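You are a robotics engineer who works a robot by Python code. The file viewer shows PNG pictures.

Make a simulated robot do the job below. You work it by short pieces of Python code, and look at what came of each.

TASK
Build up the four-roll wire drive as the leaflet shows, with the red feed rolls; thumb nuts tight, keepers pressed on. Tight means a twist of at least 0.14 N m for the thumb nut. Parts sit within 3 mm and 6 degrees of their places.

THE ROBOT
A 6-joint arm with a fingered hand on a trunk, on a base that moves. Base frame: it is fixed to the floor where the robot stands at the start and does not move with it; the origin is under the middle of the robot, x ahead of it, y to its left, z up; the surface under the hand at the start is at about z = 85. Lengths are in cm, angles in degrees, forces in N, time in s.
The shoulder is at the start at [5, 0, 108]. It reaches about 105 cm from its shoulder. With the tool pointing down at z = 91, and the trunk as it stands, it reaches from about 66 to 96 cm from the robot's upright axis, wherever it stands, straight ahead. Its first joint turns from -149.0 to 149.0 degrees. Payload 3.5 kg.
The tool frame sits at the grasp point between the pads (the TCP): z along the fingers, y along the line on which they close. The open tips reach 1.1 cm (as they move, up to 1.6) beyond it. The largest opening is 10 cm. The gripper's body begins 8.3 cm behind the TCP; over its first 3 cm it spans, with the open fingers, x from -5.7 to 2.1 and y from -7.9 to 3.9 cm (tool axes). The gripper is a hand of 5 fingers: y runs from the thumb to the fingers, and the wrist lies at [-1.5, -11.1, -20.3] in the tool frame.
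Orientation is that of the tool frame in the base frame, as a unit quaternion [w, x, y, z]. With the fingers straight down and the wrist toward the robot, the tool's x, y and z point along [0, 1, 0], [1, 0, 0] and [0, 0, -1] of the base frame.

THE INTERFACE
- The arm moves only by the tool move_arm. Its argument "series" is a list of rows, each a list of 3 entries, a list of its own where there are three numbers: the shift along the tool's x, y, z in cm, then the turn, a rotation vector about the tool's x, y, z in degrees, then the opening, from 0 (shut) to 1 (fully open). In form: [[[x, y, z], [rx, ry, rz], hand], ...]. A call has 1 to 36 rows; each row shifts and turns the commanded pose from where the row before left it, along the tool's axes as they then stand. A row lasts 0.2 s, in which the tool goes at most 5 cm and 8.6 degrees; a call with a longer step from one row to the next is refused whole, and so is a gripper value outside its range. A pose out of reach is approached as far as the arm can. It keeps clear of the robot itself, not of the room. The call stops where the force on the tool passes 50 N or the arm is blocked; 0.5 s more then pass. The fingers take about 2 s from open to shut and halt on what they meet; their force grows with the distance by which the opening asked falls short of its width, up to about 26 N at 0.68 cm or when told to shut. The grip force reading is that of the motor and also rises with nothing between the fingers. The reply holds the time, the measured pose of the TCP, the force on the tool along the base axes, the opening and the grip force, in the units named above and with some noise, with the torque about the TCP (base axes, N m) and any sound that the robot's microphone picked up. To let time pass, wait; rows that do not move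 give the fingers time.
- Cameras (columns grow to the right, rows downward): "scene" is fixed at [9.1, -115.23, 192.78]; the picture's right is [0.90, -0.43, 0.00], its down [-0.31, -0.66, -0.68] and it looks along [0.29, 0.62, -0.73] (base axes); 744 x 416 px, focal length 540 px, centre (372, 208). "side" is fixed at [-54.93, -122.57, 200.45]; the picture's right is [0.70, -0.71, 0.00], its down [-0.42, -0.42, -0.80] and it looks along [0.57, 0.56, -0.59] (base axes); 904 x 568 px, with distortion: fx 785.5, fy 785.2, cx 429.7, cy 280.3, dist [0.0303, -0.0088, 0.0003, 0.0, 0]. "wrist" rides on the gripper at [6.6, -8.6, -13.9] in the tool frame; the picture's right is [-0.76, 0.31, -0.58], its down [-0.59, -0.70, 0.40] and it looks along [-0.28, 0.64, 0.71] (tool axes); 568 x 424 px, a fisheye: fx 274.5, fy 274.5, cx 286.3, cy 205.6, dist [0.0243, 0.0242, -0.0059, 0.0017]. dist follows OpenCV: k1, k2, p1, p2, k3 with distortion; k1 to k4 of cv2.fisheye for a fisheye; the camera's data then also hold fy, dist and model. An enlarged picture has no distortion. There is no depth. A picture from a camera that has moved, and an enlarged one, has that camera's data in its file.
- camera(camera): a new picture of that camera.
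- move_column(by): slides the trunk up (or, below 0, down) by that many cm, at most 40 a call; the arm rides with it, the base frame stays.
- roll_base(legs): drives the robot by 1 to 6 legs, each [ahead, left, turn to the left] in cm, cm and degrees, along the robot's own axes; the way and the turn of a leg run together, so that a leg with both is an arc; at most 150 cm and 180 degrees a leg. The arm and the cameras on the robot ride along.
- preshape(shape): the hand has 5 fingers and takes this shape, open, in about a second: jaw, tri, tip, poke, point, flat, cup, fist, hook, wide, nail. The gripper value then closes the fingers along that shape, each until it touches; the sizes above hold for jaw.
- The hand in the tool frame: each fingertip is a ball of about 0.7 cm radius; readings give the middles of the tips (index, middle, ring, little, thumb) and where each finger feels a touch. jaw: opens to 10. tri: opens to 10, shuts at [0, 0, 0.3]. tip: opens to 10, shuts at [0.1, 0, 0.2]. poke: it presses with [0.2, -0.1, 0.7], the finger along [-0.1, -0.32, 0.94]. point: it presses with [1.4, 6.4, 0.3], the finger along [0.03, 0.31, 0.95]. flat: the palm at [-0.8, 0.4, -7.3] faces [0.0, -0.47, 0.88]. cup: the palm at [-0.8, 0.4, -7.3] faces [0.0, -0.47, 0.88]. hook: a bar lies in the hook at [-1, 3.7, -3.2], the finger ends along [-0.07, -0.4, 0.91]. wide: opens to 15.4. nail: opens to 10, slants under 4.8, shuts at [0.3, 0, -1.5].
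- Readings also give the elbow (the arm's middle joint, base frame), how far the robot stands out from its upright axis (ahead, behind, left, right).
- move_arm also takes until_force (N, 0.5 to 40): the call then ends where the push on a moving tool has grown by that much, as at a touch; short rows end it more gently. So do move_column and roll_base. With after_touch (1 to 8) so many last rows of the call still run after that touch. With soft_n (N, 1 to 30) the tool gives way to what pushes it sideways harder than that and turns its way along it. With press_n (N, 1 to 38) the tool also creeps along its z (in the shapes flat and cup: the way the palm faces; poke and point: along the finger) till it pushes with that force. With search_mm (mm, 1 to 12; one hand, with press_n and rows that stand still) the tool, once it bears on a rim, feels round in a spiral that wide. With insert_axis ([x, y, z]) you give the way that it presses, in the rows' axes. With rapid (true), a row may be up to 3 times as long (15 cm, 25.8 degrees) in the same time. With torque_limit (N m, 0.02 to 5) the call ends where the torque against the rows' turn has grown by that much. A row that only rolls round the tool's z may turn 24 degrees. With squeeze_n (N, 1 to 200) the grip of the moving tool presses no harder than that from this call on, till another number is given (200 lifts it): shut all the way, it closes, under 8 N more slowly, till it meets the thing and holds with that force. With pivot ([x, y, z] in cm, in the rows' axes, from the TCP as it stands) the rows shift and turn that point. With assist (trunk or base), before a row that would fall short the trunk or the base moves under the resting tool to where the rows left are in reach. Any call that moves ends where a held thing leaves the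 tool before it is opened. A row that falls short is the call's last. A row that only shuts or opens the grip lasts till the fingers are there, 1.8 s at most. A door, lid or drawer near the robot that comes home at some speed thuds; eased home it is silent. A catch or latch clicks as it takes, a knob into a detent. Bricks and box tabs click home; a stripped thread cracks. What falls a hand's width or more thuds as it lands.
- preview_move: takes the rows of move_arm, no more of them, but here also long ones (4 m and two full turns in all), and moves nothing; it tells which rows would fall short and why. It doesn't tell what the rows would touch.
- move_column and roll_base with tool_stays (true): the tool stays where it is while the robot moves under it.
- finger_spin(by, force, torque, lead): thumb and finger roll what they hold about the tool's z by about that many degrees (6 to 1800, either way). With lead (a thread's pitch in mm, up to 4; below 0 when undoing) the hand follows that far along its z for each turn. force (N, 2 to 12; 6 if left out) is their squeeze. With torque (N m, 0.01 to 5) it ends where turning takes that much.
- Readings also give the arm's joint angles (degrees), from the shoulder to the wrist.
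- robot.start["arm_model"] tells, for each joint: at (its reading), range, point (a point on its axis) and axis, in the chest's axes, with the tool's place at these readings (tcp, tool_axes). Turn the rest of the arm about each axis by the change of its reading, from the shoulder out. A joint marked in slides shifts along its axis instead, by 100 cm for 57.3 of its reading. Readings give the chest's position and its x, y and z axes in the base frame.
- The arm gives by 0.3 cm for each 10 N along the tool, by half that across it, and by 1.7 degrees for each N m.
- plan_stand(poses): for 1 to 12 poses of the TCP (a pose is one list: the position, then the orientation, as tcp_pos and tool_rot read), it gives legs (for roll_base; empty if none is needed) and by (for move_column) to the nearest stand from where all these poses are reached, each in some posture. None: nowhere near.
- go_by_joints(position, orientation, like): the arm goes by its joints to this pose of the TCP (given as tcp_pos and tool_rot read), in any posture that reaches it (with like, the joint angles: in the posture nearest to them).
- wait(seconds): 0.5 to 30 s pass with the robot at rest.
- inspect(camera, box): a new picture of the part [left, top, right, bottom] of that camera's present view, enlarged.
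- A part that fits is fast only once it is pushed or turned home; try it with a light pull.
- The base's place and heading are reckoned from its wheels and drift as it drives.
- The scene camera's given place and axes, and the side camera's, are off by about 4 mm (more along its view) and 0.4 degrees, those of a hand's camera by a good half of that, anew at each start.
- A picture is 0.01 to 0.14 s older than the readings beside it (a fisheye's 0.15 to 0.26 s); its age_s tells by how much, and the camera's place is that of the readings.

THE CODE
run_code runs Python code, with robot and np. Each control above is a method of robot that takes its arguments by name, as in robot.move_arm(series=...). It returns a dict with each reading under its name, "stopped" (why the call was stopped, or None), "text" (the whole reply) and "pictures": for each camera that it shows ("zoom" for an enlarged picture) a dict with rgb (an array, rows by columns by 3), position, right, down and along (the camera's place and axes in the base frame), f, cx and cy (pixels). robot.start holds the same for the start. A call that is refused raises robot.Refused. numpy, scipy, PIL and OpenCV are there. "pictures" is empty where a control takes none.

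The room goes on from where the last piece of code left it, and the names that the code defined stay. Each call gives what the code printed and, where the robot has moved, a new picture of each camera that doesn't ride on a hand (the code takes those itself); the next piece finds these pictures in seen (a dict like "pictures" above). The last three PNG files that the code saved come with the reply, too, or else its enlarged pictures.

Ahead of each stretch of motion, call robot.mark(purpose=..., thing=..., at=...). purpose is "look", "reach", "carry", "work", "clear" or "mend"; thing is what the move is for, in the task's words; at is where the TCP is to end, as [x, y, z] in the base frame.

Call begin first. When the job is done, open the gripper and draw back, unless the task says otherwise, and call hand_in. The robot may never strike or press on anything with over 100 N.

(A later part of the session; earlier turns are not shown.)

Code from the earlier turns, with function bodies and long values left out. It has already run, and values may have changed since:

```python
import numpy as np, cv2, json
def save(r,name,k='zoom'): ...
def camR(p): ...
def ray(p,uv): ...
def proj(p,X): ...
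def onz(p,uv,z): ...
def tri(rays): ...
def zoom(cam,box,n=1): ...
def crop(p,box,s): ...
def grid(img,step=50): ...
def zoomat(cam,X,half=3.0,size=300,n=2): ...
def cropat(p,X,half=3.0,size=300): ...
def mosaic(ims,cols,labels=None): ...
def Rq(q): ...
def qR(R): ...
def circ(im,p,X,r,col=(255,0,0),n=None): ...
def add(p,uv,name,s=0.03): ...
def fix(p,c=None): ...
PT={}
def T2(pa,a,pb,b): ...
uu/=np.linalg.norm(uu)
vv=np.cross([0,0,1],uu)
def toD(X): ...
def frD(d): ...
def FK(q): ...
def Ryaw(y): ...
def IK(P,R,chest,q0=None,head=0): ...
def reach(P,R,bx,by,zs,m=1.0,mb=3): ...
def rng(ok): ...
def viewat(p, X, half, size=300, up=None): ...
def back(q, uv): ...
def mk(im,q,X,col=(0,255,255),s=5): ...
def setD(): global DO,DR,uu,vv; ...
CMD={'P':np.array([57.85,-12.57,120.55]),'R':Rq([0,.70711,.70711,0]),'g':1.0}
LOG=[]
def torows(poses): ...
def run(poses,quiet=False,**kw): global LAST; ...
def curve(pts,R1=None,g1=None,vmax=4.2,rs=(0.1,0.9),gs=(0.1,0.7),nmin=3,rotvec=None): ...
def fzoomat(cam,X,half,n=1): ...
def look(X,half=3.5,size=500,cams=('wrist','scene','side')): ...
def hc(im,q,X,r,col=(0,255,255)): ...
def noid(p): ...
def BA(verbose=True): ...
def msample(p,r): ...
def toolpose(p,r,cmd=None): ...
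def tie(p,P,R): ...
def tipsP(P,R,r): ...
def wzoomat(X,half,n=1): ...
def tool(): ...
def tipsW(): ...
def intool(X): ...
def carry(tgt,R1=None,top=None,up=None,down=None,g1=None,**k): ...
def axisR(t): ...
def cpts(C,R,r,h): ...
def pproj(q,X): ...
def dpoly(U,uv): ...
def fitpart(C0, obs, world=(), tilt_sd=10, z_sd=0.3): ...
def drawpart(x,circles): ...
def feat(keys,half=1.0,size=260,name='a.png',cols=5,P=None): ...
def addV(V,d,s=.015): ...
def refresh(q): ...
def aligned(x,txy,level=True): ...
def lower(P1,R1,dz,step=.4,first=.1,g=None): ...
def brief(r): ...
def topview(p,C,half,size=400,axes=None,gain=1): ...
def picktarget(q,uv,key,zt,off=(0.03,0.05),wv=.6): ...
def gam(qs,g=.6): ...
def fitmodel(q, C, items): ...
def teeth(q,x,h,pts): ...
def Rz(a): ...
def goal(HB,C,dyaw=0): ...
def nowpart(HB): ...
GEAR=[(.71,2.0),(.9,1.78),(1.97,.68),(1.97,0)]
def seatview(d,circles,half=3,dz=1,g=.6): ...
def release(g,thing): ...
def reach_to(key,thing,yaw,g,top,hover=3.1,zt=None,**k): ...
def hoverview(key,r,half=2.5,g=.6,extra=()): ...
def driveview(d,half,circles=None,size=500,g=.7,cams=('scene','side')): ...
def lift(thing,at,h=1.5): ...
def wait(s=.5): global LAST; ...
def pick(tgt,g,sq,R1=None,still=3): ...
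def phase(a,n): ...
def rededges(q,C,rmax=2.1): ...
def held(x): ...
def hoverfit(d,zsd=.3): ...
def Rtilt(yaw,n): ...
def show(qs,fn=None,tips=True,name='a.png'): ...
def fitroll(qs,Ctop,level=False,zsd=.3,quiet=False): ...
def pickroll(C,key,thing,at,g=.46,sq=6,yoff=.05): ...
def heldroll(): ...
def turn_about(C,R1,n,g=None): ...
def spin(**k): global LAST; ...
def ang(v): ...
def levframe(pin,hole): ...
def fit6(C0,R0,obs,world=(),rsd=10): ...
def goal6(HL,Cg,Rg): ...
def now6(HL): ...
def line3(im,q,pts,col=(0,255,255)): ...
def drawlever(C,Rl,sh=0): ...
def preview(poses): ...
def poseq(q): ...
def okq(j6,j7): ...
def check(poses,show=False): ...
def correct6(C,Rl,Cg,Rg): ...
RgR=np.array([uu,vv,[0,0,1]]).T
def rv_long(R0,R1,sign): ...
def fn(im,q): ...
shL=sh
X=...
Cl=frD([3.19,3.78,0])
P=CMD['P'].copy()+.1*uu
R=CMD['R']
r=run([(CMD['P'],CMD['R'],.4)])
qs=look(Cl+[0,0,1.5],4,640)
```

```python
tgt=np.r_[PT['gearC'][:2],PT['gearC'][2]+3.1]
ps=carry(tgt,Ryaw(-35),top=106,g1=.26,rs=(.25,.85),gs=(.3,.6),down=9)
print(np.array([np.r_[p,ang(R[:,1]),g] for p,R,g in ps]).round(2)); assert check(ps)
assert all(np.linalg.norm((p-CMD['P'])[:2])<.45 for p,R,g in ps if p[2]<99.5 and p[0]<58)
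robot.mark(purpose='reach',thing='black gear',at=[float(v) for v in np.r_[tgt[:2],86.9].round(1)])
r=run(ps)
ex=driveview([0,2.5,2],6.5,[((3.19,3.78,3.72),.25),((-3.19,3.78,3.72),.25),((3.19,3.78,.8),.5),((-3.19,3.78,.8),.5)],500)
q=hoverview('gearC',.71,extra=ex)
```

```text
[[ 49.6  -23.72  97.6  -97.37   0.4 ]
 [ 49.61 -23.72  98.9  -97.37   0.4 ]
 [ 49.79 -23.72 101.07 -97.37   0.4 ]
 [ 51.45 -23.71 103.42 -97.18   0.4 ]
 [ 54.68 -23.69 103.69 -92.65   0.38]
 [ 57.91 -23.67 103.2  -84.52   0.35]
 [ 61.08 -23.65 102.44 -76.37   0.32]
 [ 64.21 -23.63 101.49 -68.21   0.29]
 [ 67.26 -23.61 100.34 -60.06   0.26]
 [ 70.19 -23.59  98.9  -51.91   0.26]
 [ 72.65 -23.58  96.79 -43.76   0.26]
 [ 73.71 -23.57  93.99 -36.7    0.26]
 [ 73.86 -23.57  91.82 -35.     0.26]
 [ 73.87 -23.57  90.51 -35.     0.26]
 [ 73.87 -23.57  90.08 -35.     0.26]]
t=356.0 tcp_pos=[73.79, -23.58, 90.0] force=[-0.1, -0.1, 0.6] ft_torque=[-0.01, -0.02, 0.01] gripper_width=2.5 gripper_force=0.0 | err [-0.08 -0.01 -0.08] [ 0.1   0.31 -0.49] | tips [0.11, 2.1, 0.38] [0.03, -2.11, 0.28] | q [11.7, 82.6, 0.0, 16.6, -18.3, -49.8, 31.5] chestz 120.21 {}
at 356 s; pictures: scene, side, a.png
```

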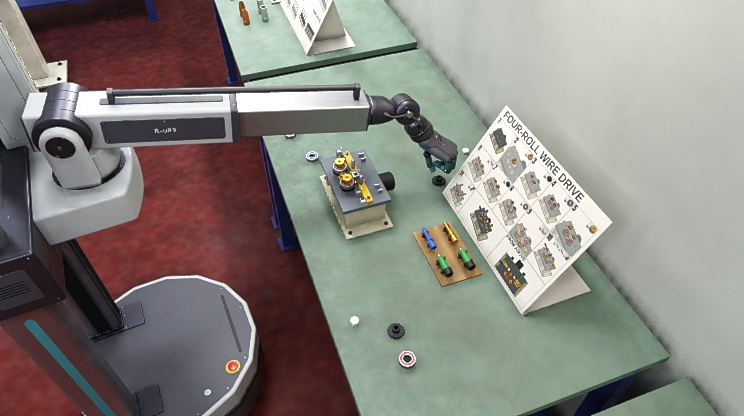

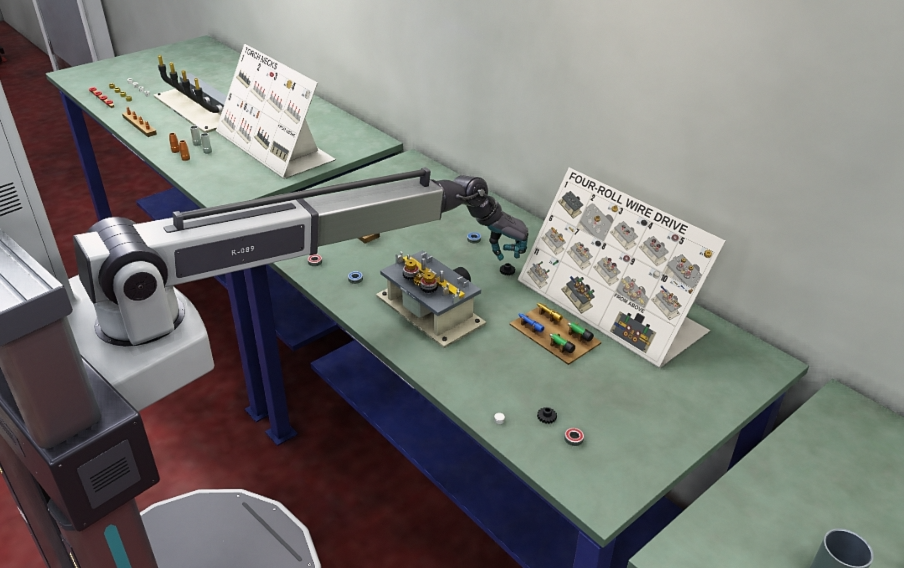

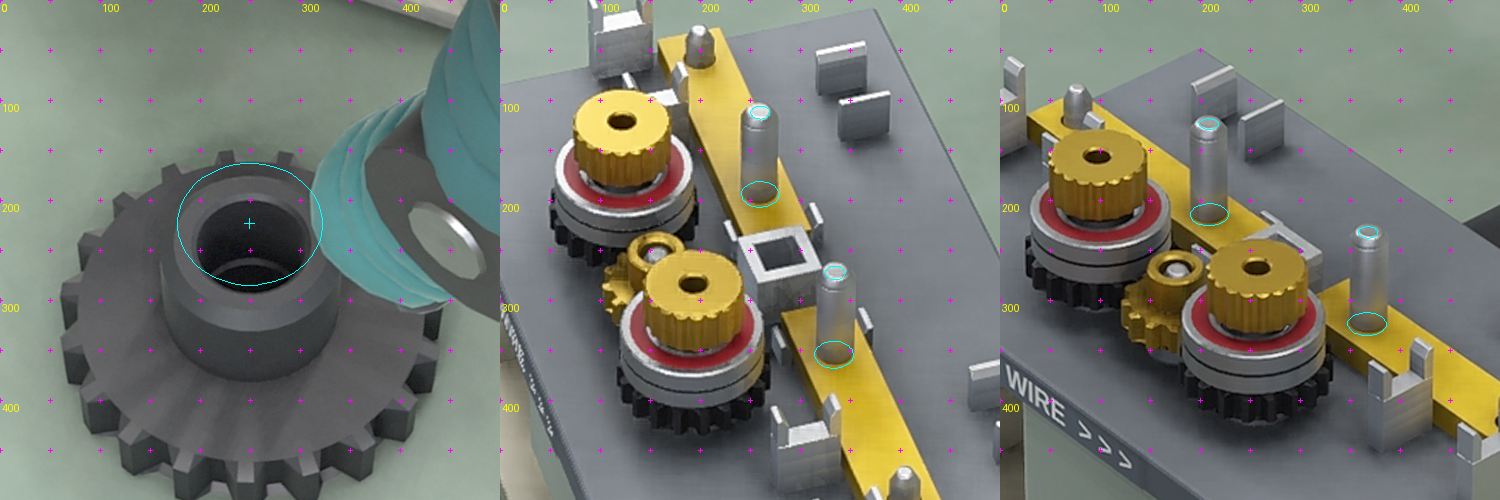

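```python
tgt=picktarget(q,(252,237),'gearC',86.88); print(tgt)
r=pick(tgt,.26,7); print(r['fingertips'])
def wedge(r):
    t=r['touch']; f=r['fingertips']; return (t[0][0]-f[0][0],t[4][0]-f[4][0])
print(wedge(r))
qa=look(frD([-3.2,0,1.2]),2.6,640,('scene','side'))+look(frD([3.2,0,1.2]),2.6,640,('scene','side'))
mosaic([grid(x['rgb']) for x in gam(qa,.5)],2).save('a.png')
```

```text
seen-PT [-0.07  0.15  0.  ] tool-CMD [-0.03 -0.05 -0.09]
[ 73.81 -23.43  86.97]
t=358.6 tcp_pos=[73.88, -23.65, 86.79] force=[0.1, -0.4, 0.6] ft_torque=[-0.01, 0.01, 0.0] gripper_width=1.53 gripper_force=3.6 | err [ 0.07 -0.22 -0.18] [ 0.1   0.31 -0.49] | tips [0.09, 1.61, 0.38] [0.04, -1.38, 0.28] | q [11.7, 80.3, 0.0, 16.9, -19.0, -47.6, 32.6] chestz 120.21 {'mean force': [0.1, 0.01, 0.87], 'touch': [[0.15, 1.2, 0.52], None, None, None, [0.02, -1.47, 1.16]]}
[[0.09, 1.61, 0.38], [-0.9, -1.54, -4.02], [-2.24, -1.88, -4.79], [-3.2, -1.75, -5.67], [0.04, -1.38, 0.28]]
(0.06, -0.02)
at 359 s; pictures: scene, side, a.png
```

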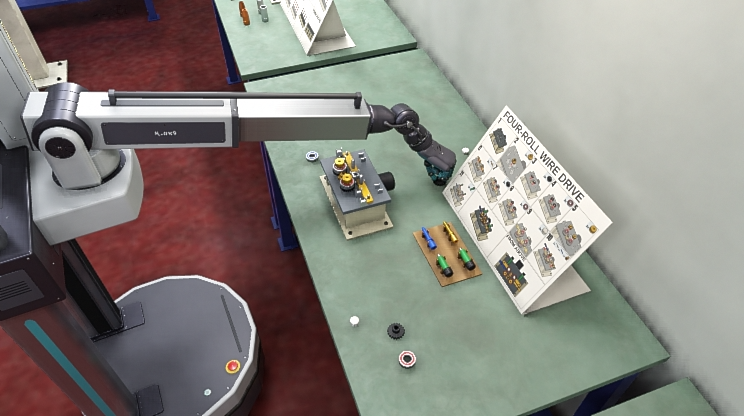

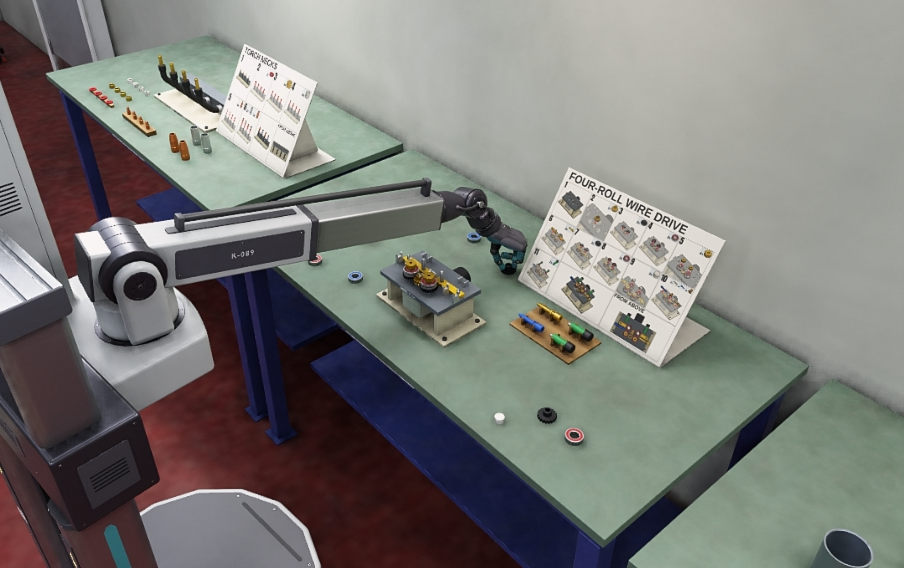

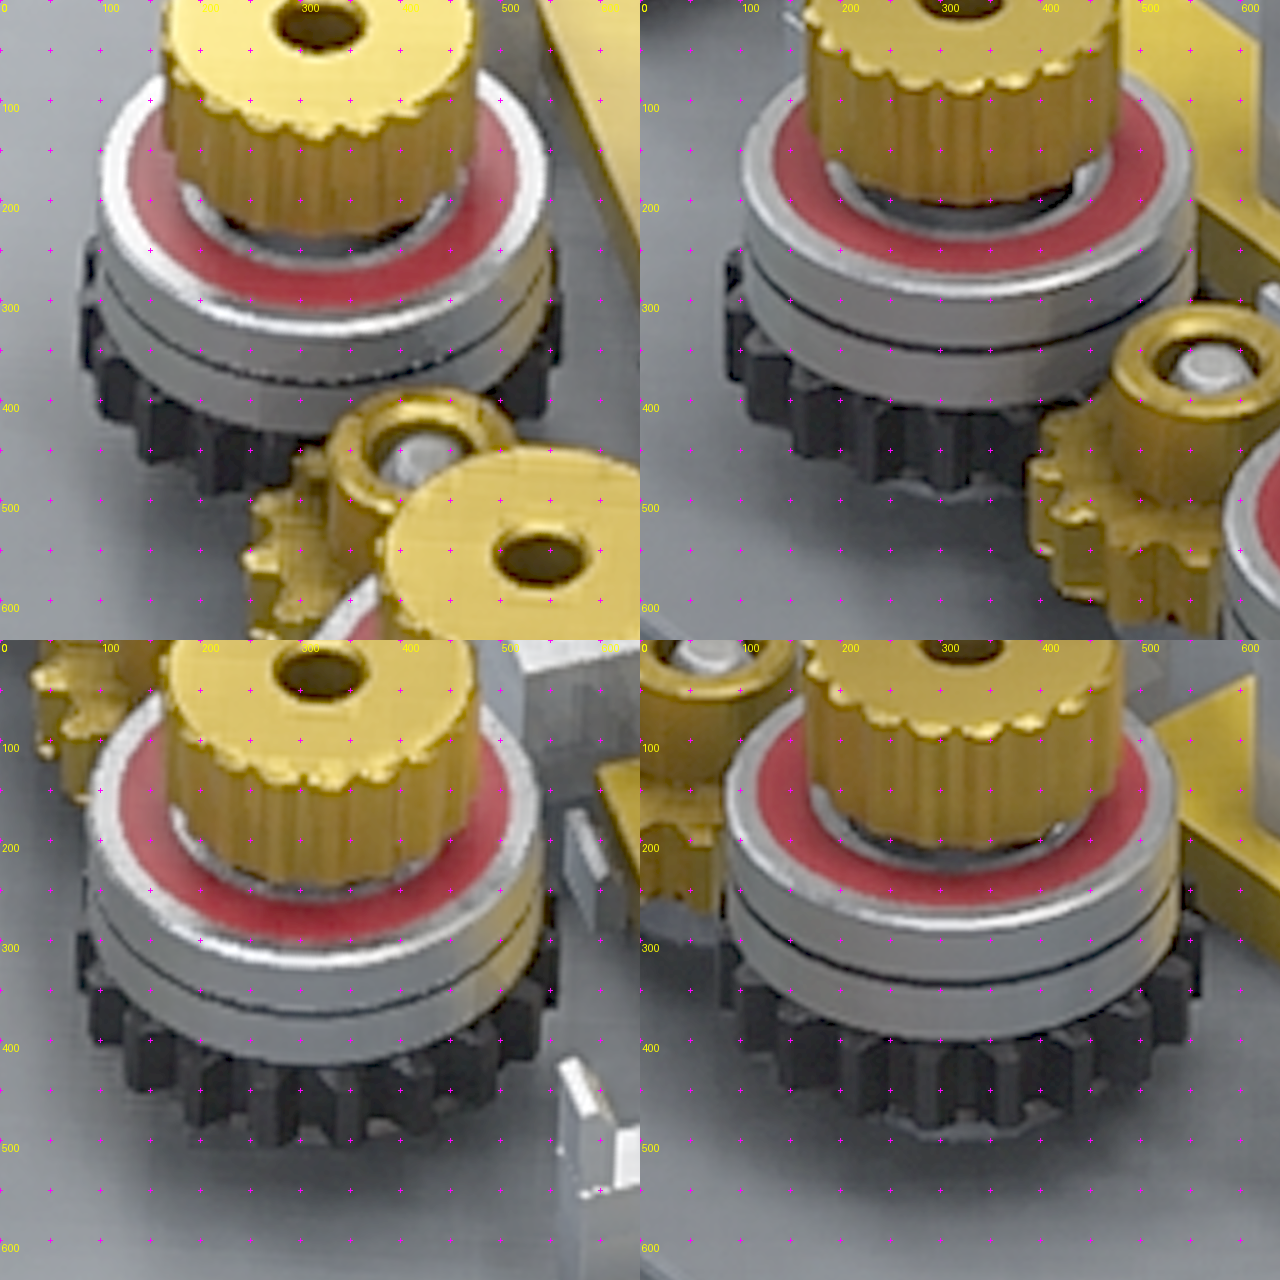

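```python
xL=np.r_[frD([-3.2,0,.88]),np.zeros(5)]; xR=np.r_[frD([3.2,0,.88]),np.zeros(5)]
aL=np.r_[teeth(qa[0],xL,0,[(108,415),(150,460),(222,490)]),teeth(qa[1],xL,0,[(120,420),(165,455),(222,478),(300,487),(377,480)])]
aR=np.r_[teeth(qa[2],xR,0,[(135,448),(198,485),(264,505),(347,500),(420,480)]),teeth(qa[3],xR,0,[(108,405),(150,445),(218,475),(289,488),(372,487),(444,465),(500,435)])]
PIT=360/19
print(aL%PIT,phase(aL,19)); print(aR%PIT,phase(aR,19))
phL,phR=phase(aL,19),phase(aR,19)
r=lift('black gear',frD([-3.19,3.78,2.7])); print(r['fingertips'],r.get('touch'))
P,R=tool(); C0=P+R@[0.06,.1,0]-[0,0,1.83]
qs=look(C0+[0,0,.8],2.7,640); show(gam(qs,.55),drawpart(np.r_[C0,np.zeros(5)],GEAR),False)
```

```text
[13.82 14.06 15.98 15.33 14.84 12.79 13.38 14.01] -4.676422889494962
[ 6.81  8.26  7.3   9.58 11.58  6.38  7.15  9.33  8.97 10.73 12.05 12.15] 9.163144741190294
t=359.9 tcp_pos=[73.89, -23.63, 88.52] force=[-0.8, -0.1, -0.1] ft_torque=[0.01, -0.01, 0.03] gripper_width=1.49 gripper_force=3.7 | err [ 0.08 -0.2   0.05] [ 0.15  0.21 -0.49] | tips [0.09, 1.61, 0.38] [-0.01, -1.48, 0.31] | q [11.7, 81.4, 0.0, 16.8, -18.7, -48.7, 32.1] chestz 120.2 {'touch': [[0.24, 1.15, 0.45], None, None, None, [0.01, -1.54, 1.13]]}
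[[0.09, 1.61, 0.38], [-0.87, -1.48, -4.17], [-2.33, -1.92, -4.87], [-3.18, -1.7, -5.7], [-0.01, -1.48, 0.31]] [[0.24, 1.15, 0.45], None, None, None, [0.01, -1.54, 1.13]]
at 360 s; pictures: scene, side, a.png
```

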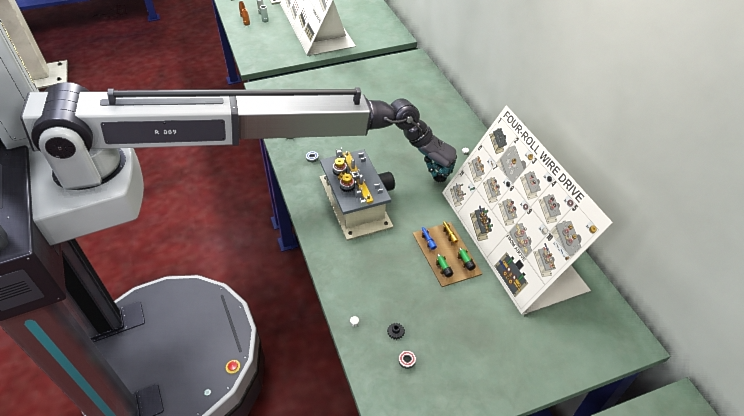

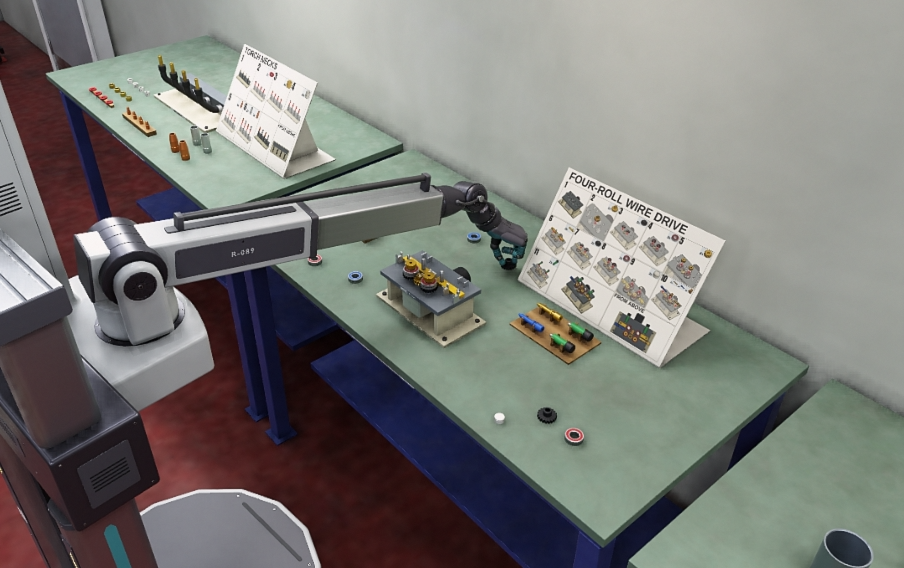

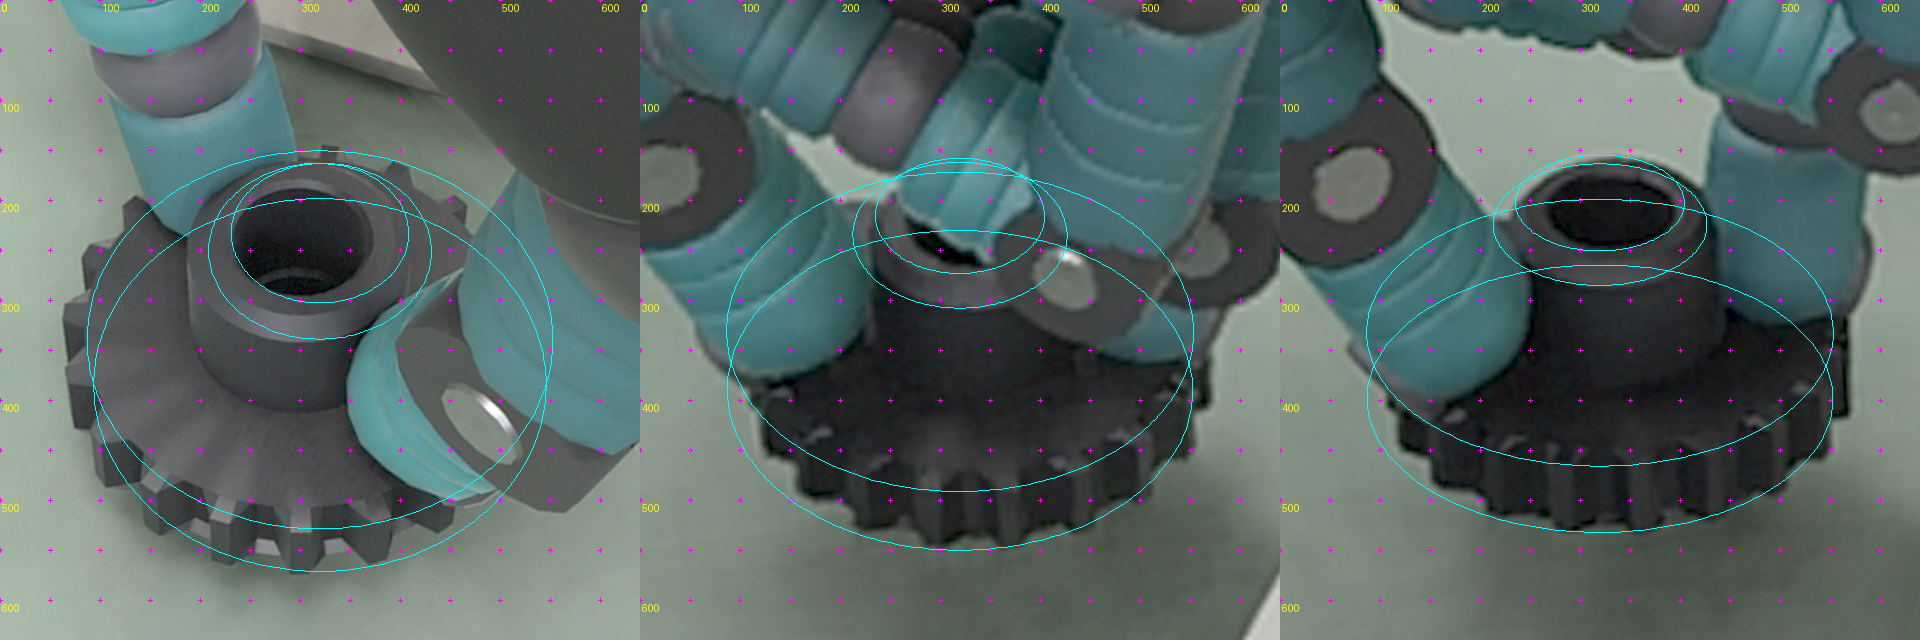

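```python
W_,S_,D_=qs
tw=[(300,573),(378,567),(445,533),(228,563),(160,530),(105,483)]
obs=[(W_,.71,2,[(213,237),(389,232),(300,165),(303,313)]),(W_,.57,2,[(232,238),(372,236),(303,296)]),(W_,.9,1.78,[(187,260),(300,341),(410,250)]),(W_,.9,.73,[(305,412),(215,375)]),
(W_,1.97,.68,[(90,248),(64,315),(133,196),(330,146),(402,161)]),(W_,1.97,0,tw),
(D_,.57,2,[(268,208),(403,205)]),(D_,1.97,0,[(283,525),(360,522),(432,510),(495,482),(540,455),(210,510),(160,483),(125,448),(568,410)]),
(S_,1.97,0,[(300,543),(372,543),(228,525),(168,492),(443,522),(505,492),(545,455)])]
x=fitpart(C0,obs); HB=held(x); print(HB[0])
a=np.r_[teeth(W_,x,0,tw),teeth(W_,x,.68,[(90,248),(64,315),(133,196),(330,146),(402,161)])]; print(a%PIT); ph=phase(a,19); print(ph)
def drawteeth(x,ph,h=(0,.68),col=(255,255,0)):
    def fn(im,q):
        sh=x[5:8] if q['src']['cam']=='wrist' else 0; R=axisR(x[3:5])
        for k in range(19):
            t=np.radians(ph+k*PIT); d=np.cos(t)*uu+np.sin(t)*vv
            line3(im,q,[x[:3]-sh+R@(1.97*d+[0,0,z]) for z in h],col)
    return fn
def both(*fs):
    def fn(im,q):
        for f in fs: f(im,q)
    return fn
show(gam(qs,.55),both(drawpart(x,GEAR),drawteeth(x,ph)),False)
# mesh: a front tooth at 90+a needs a back gap at 270-a
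def want(phF): 
    a=(phF-90+PIT/2)%PIT-PIT/2; return (270-a+PIT/2)%PIT
print('want L',want(phL),'want R',want(phR))
print([round(ang(CMD['R'][:,1])+(want(phL)-ph)%PIT-k*PIT,1) for k in range(1,5)])
```

```text
bottom [ 74.17 -23.62  86.63] D [ 0.59 28.36 -7.29] tilt [-1.97 -2.16] wrist shift [ 0.01 -0.11 -0.03] sd [0.05 0.04 0.04 0.58 0.63] rms 0.9
[0.21 0.24 1.79]
[14.79 14.35 13.88 16.27 16.31 16.21 13.91 15.98 13.58 15.23 15.05]
-3.893941954668817
want L 14.150107100021273 want R 0.31053946933602106
[np.float64(-35.9), np.float64(-54.9), np.float64(-73.8), np.float64(-92.7)]
at 360 s; pictures: a.png
```

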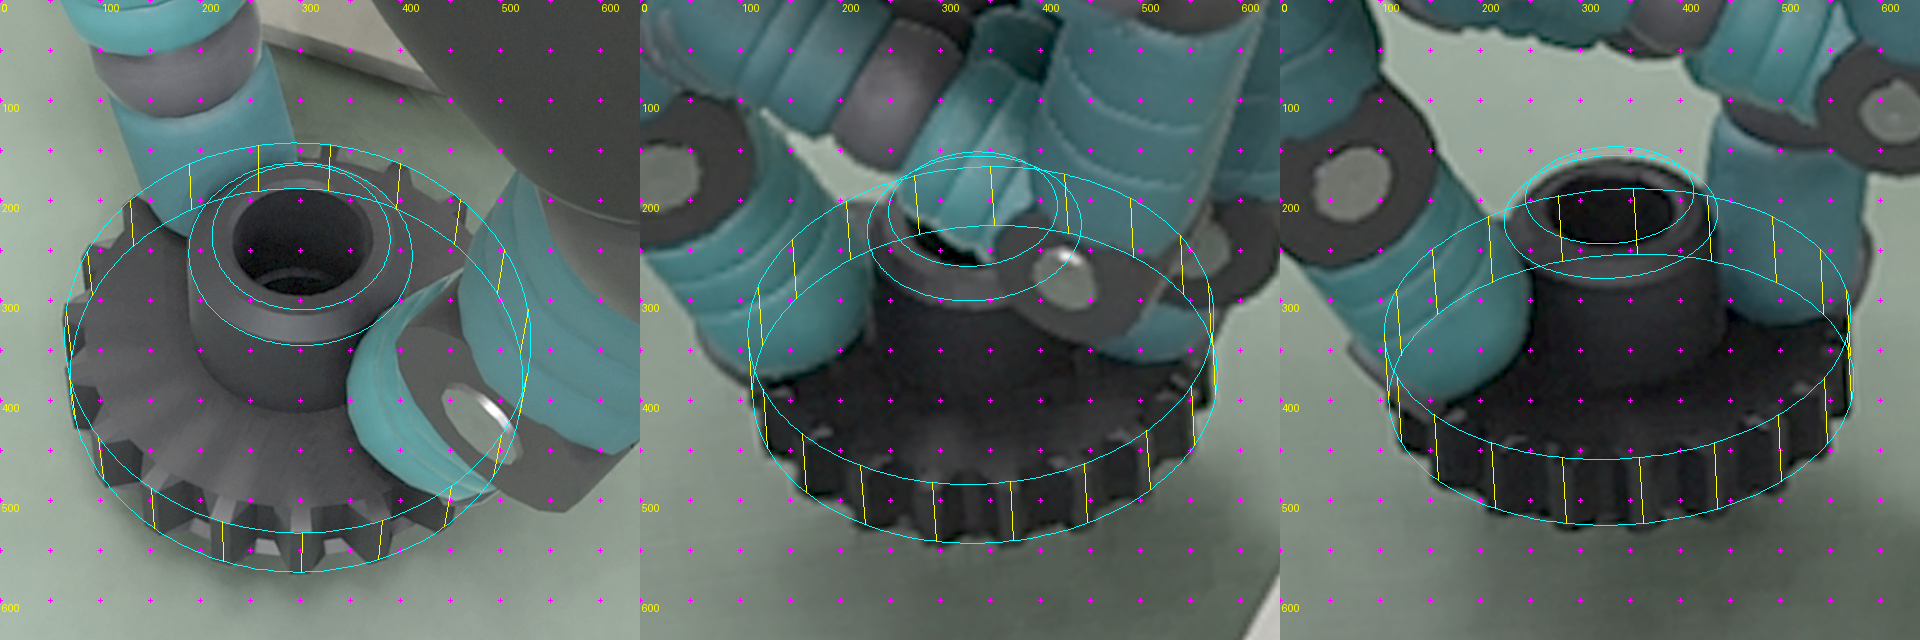

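```python
pinL=frD([-3.19,3.78,3.72]); pinR=frD([3.19,3.8,3.72])
dy=(want(phL)-ph)%PIT-4*PIT
P1,R1=goal(HB,pinL+[0,0,.45],dy); print(P1,ang(R1[:,1]))
ps=carry(P1,R1,top=106,up=9,rs=(.25,.85)); assert check(ps)
print(np.array([np.r_[p,ang(R[:,1])] for p,R,g in ps]).round(1))
robot.mark(purpose='carry',thing='black gear',at=[float(v) for v in (P1-[0,0,3.37]).round(1)])
r=run(ps); print(r['fingertips'],r.get('touch'))
x=nowpart(HB); phn=ph+dy
DCIRC=[((-3.19,3.78,3.72),.25),((-3.19,3.78,.8),.5),((3.19,3.8,3.72),.25),((-3.2,0,4.42),.36),((3.2,0,4.42),.36)]
qs=look(x[:3]+[0,0,-.2],3.4,640); show(gam(qs,.55),both(drawpart(x,GEAR),drawteeth(x,phn)),False)
```

```text
[ 49.84 -17.4   99.89] -92.73601292674222
[[ 73.8 -23.4  89.  -35. ]
 [ 73.8 -23.4  90.4 -35. ]
 [ 73.6 -23.4  92.8 -35. ]
 [ 72.2 -23.   95.8 -35.8]
 [ 69.6 -22.4  97.9 -42. ]
 [ 66.7 -21.6  99.4 -50.1]
 [ 63.7 -20.9 100.8 -58.2]
 [ 60.6 -20.1 101.9 -66.3]
 [ 57.4 -19.3 103.  -74.4]
 [ 54.2 -18.5 103.7 -82.5]
 [ 51.1 -17.7 103.8 -90.1]
 [ 49.9 -17.4 101.8 -92.7]
 [ 49.8 -17.4 100.4 -92.7]
 [ 49.8 -17.4  99.9 -92.7]]
t=362.0 tcp_pos=[63.82, -21.24, 100.79] force=[0.0, -0.7, 0.2] ft_torque=[0.0, -0.01, 0.01] gripper_width=0.11 gripper_force=1.6 | err [13.98 -3.84  0.9 ] [-1.32 -0.88 34.52] | tips [0.2, 0.42, 0.1] [0.02, -0.85, 0.35] | q [8.4, 90.8, 0.0, 11.6, -28.2, -68.0, 55.4] chestz 120.21 {'stopped': 'stopped in row 9: the held thing left the tool; the commanded pose is now the measured one', 'heard': 'thud'}
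[[0.2, 0.42, 0.1], [-0.93, -1.2, -3.44], [-2.4, -1.72, -4.08], [-3.25, -1.6, -4.97], [0.02, -0.85, 0.35]] None
at 364 s; pictures: scene, side, a.png
```

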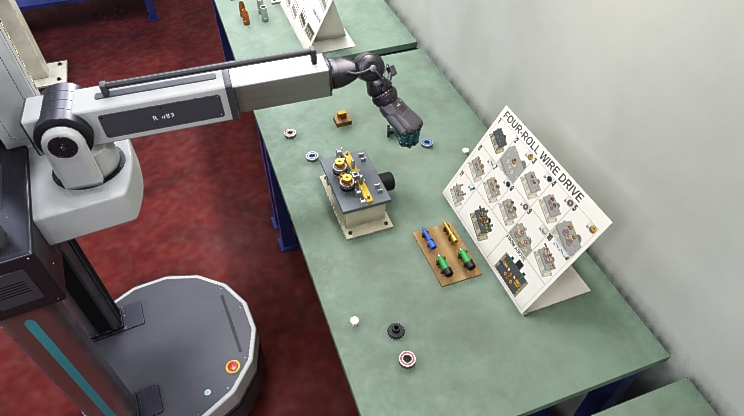

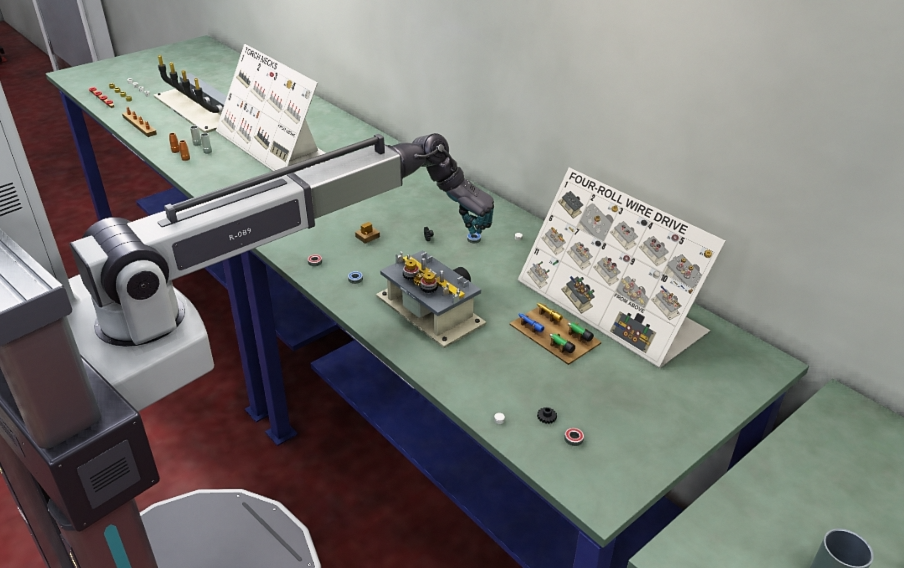

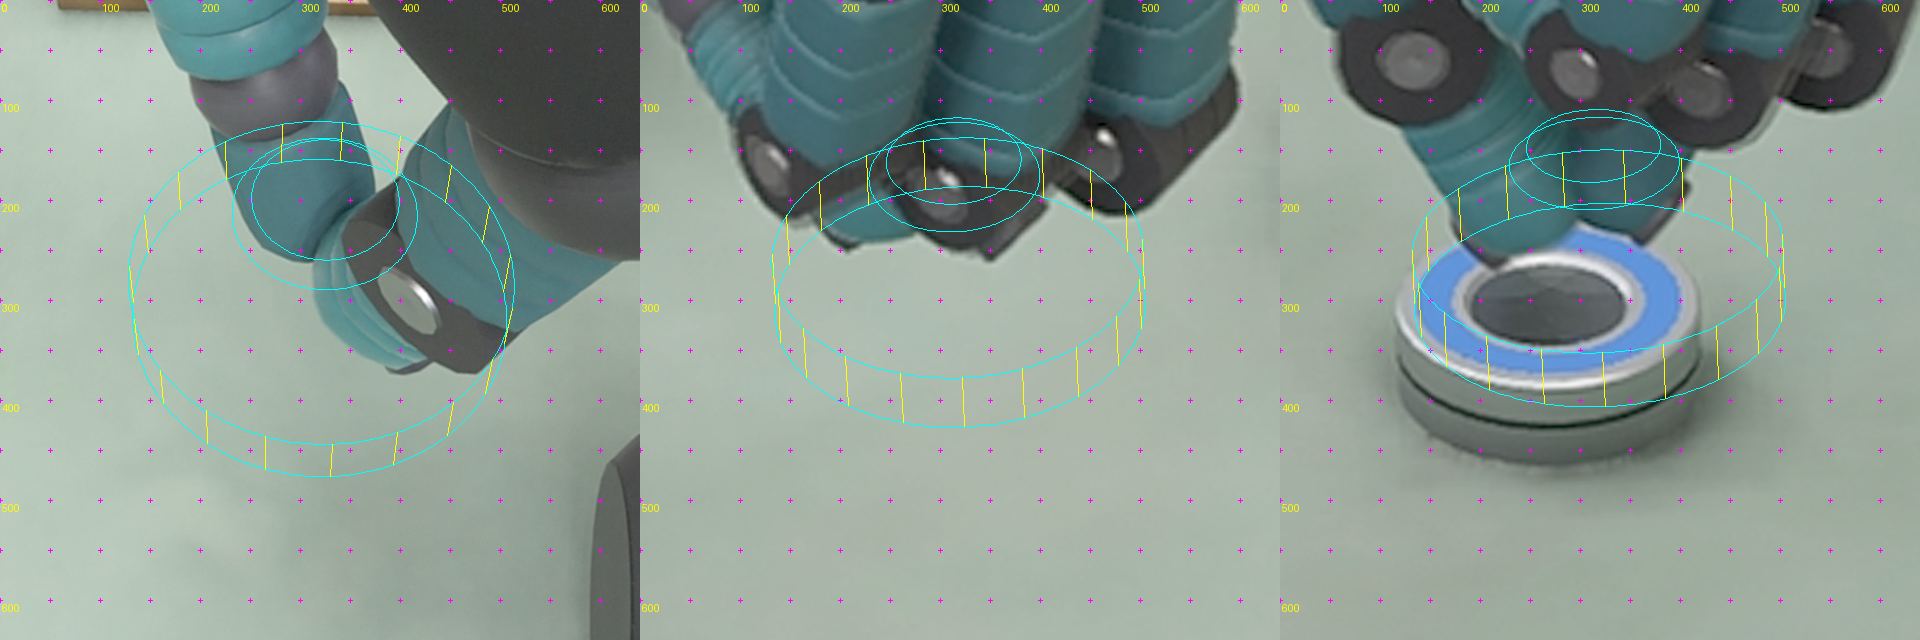

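```python
ps_=robot.camera(camera='side')['pictures']['side']; pc_=robot.camera(camera='scene')['pictures']['scene']
X=tri([ray(fix(ps_,'side'),(428,234)),ray(fix(pc_,'scene'),(391,131))]); print(X)
Xg=X[0]
qs=look(Xg,6,640); show(gam(qs,.6),None,False)
```

```text
Traceback (most recent call last):
  File "code120", line 2, in <module>
    X=tri([ray(fix(ps_,'side'),(428,234)),ray(fix(pc_,'scene'),(391,131))]); print(X)
               ~~~^^^^^^^^^^^^
  File "code10", line 27, in fix
    R=camR(p); q=dict(p); R2=Rot.from_rotvec(np.radians(c[3:])).as_matrix()@R
                                             ~~~~~~~~~~^^^^^^^
TypeError: ufunc 'radians' not supported for the input types, and the inputs could not be safely coerced to any supported types according to the casting rule ''safe''
at 364 s; pictures: none, as the robot has not moved
```

```python
Xg=np.array([70,1,86.5])
qs=look(Xg,9,640); show(gam(qs,.6),None,False)
```

```text
at 364 s; pictures: a.png
```

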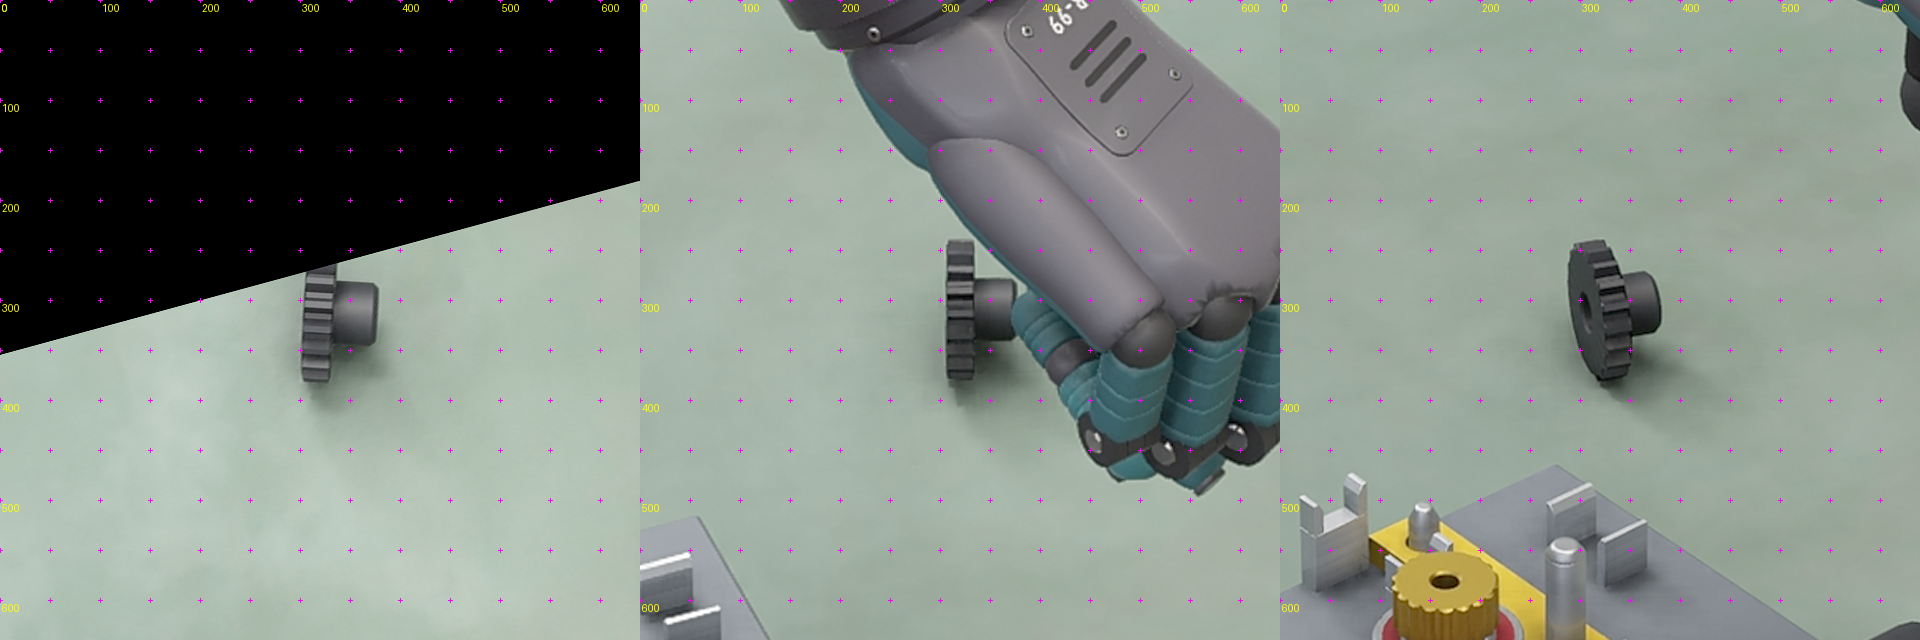

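```python
for l in LOG:
    t=l.get('touch'); ft=l['fingertips']
    if t and (l['shape']=='tri' or l['t']<80): print(l['t'],l['shape'],np.round(l['tcp_pos'],1),'w',l['gripper_width'],'gf',l['gripper_force'],ft[0],ft[1] if l['shape']=='tri' else '',ft[4],'|',t[0],t[1] or '',t[4])
Xg=tri([ray(qs[1],(322,310)),ray(qs[2],(322,310)),ray(qs[0],(322,312))]); print(Xg); Xg=Xg[0]
qs=look(Xg,2.8,640); show(gam(qs,.55),None,False)
```

```text
9.5 tip [ 37.  -39.4  86.7] w 2.14 gf 5.9 [0.08, 1.4, 0.27]  [-0.02, -1.19, 0.28] | [-0.01, 1.03, 0.35]  [0.1, -0.7, 0.36]
12.8 tip [ 46.1 -20.1  98.8] w 0.69 gf 12.1 [0.13, 1.16, 0.28]  [0.09, -1.15, 0.26] | [0.08, 0.83, 0.32]  [0.16, -0.67, 0.3]
15.1 tip [ 45.8 -20.4  96.9] w 0.71 gf 12.3 [0.13, 1.16, 0.28]  [0.01, -1.11, 0.37] | [0.16, 0.84, 0.3]  [0.17, -0.58, 0.32]
22.8 tip [63.2  2.5 86.9] w 1.29 gf 7.1 [0.09, 1.47, 0.27]  [0.01, -1.62, 0.33] | [0.03, 1.22, 0.43]  [0.09, -1.68, 1.11]
24.0 tip [63.2  2.6 88.4] w 1.29 gf 6.9 [0.09, 1.47, 0.27]  [0.09, -1.63, 0.24] | [0.11, 1.09, 0.4]  [0.19, -1.69, 1.14]
27.6 tip [ 46.3 -17.4  99.8] w 1.38 gf 6.6 [0.09, 1.47, 0.27]  [-0.06, -1.62, 0.37] | [0.11, 1.18, 0.38]  [0.14, -1.67, 1.1]
30.6 tip [ 46.1 -17.4  96.8] w 2.05 gf 6.7 [0.09, 1.47, 0.27]  [0.1, -1.42, 0.3] | [0.17, 1.19, 0.54]  [0.11, -0.99, 0.4]
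40.4 tip [74.   4.5 88.3] w 1.72 gf 6.8 [0.03, 1.71, 0.38]  [0.02, -0.96, 0.23] | [0.04, 1.12, 0.4]  [0.05, -0.48, 0.18]
45.2 tip [ 45.4 -23.7  99.8] w 1.72 gf 7.1 [0.03, 1.71, 0.38]  [0.02, -0.96, 0.23] | [0.02, 1.27, 0.28]  [-0.05, -0.54, 0.19]
48.0 tip [ 45.5 -23.6  96.7] w 1.73 gf 6.9 [0.01, 1.76, 0.39]  [-0.07, -1.04, 0.19] | [0.07, 1.4, 0.49]  [0.01, -0.55, 0.31]
56.1 tip [ 75.6 -16.3  86.3] w 2.72 gf 6.1 [0.05, 2.06, 0.4]  [0.0, -2.36, 0.26] | [0.23, 1.71, 0.28]  [0.2, -1.93, 0.21]
57.4 tip [ 75.6 -16.3  87.7] w 2.9 gf 8.7 [0.1, 2.09, 0.43]  [0.0, -2.36, 0.26] | [0.24, 1.71, 0.37]  [0.14, -1.83, 0.24]
66.0 tri [75.6 -0.7 86.4] w 4.89 gf 0.1 [0.94, 3.04, 0.41] [-0.94, 3.14, 0.41] [0.0, -3.22, 0.29] | None  [0.43, -3.51, 1.17]
67.7 tri [75.7 -0.8 86.2] w 2.72 gf 6.1 [0.92, 1.78, 0.37] [-0.91, 1.87, 0.41] [0.03, -2.8, 0.23] | [0.7, 1.25, 0.43] [-0.88, 1.52, 0.58] [0.22, -2.65, 0.78]
69.0 tri [75.7 -0.9 87.6] w 2.73 gf 6.4 [0.92, 1.78, 0.37] [-0.91, 1.87, 0.41] [0.09, -2.72, 0.29] | [0.68, 1.31, 0.35] [-0.66, 1.41, 0.4] [0.0, -2.12, 0.28]
73.1 tri [ 46.6 -17.3  99.1] w 2.61 gf 5.8 [1.07, 1.79, 0.41] [-0.91, 1.87, 0.41] [0.09, -2.72, 0.29] | [0.77, 1.28, 0.35] [-0.76, 1.31, 0.41] [0.0, -2.16, 0.24]
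75.2 tri [ 46.6 -17.4  96.9] w 2.61 gf 5.6 [1.07, 1.79, 0.41] [-0.91, 1.87, 0.41] [0.09, -2.72, 0.29] | [0.81, 1.35, 0.38] [-0.67, 1.47, 0.39] [-0.03, -2.16, 0.32]
84.5 tri [ 52.4 -61.5  86.1] w 4.59 gf 0.2 [0.99, 3.07, 0.36] [-0.93, 3.0, 0.3] [-0.01, -3.13, 0.24] | None  [0.43, -3.26, 1.19]
87.0 tri [ 52.5 -61.6  86.1] w 3.32 gf 6.2 [0.91, 2.19, 0.36] [-0.93, 2.29, 0.33] [0.0, -2.41, 0.21] | [0.64, 1.83, 0.36] [-0.77, 1.68, 0.24] [0.16, -1.92, 0.44]
88.2 tri [ 52.4 -61.4  87.6] w 3.31 gf 5.6 [0.91, 2.19, 0.36] [-0.93, 2.29, 0.33] [0.0, -2.41, 0.21] | [0.62, 1.7, 0.3] [-0.64, 1.75, 0.26] [-0.06, -1.83, 0.25]
93.3 tri [ 45.8 -23.   99.1] w 3.02 gf 6.0 [0.9, 2.13, 0.35] [-0.98, 2.27, 0.27] [-0.15, -2.44, 0.26] | [0.62, 1.71, 0.34] [-0.74, 1.71, 0.43] [-0.12, -1.82, 0.3]
95.5 tri [ 45.6 -23.3  96.9] w 3.09 gf 5.8 [0.9, 2.18, 0.41] [-0.98, 2.27, 0.27] [0.02, -2.41, 0.28] | [0.6, 1.73, 0.36] [-0.68, 1.7, 0.46] [0.03, -1.83, 0.24]
(array([70.11,  1.07, 86.76]), [np.float64(0.010058923587947823), np.float64(0.03132772838109707), np.float64(0.021708554442479214)])
at 364 s; pictures: a.png
```

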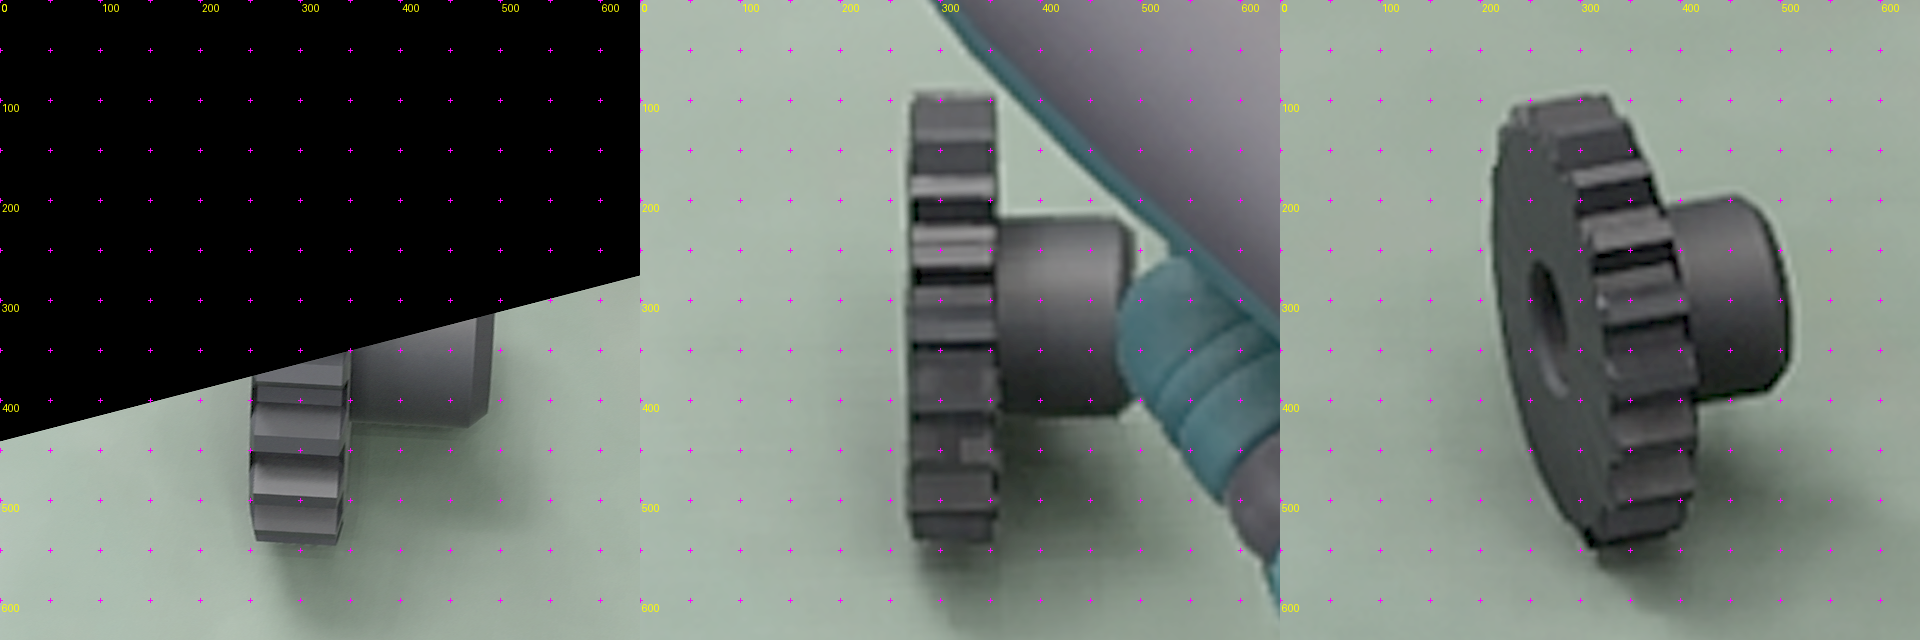

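```python
F0=tri([ray(qs[1],(267,318)),ray(qs[2],(268,328))]); print(F0); F0=F0[0]; print(onz(qs[2],(268,328),84.98+1.95))
hd=-27.7; ax=np.array([np.cos(np.radians(hd)),np.sin(np.radians(hd)),0]); F0=np.r_[(onz(qs[2],(268,328),86.93)[:2]+F0[:2])/2,86.93]
Rg_=np.array([np.cross([0,0,1],ax),[0,0,1],ax]).T
def fng(im,q):
    for r_,h in GEAR: line3(im,q,cpts(F0,Rg_,r_,h))
show(gam(qs,.55),fng,False,name='b.png')
robot.mark(purpose='mend',thing='black gear',at=[float(v) for v in np.r_[F0[:2],89.2].round(1)])
LAST=robot.preshape(shape='tri'); CMD['g']=1; brief(LAST)
tgt=np.r_[(F0+ax*.3)[:2],91.3]
ps=curve([CMD['P']+[1.5,6,0],tgt+[-.5,-2,6],tgt+[0,0,3],tgt],Ryaw(hd),g1=.3,gs=(0,.7)); assert check(ps)
r=run(ps); print(r['fingertips'])
qs=look(F0+[0,0,1.5],4,640); show(gam(qs,.55),fng,True)
```

```text
(array([69.73,  1.33, 86.74]), [np.float64(0.0026149913453456797), np.float64(0.0026149913453386276)])
[69.52  1.12 86.93]
t=364.5 tcp_pos=[63.78, -21.25, 100.81] force=[0.5, -0.1, -0.1] ft_torque=[0.02, 0.03, 0.01] gripper_width=9.64 gripper_force=0.1 | err [-0.04 -0.01  0.02] [-0.19 -0.17 -0.11] | tips [0.79, 5.45, 0.15] [0.07, -5.53, 0.32] | q [8.4, 90.8, 0.0, 11.6, -28.2, -67.9, 55.5] chestz 120.22 {}
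t=367.5 tcp_pos=[69.92, 1.12, 91.2] force=[-0.8, 0.2, 0.0] ft_torque=[0.0, -0.03, -0.02] gripper_width=3.04 gripper_force=0.0 | err [ 0.03  0.03 -0.1 ] [-0.49 -0.3  -0.29] | tips [0.92, 2.16, 0.38] [-0.01, -2.29, 0.3] | q [-6.6, 82.8, 0.0, 13.2, -25.5, -53.5, 44.4] chestz 120.22 {}
[[0.92, 2.16, 0.38], [-0.84, 2.18, 0.35], [-2.31, -1.72, -4.08], [-3.26, -1.59, -4.85], [-0.01, -2.29, 0.3]]
at 367 s; pictures: scene, side, b.png, a.png
```

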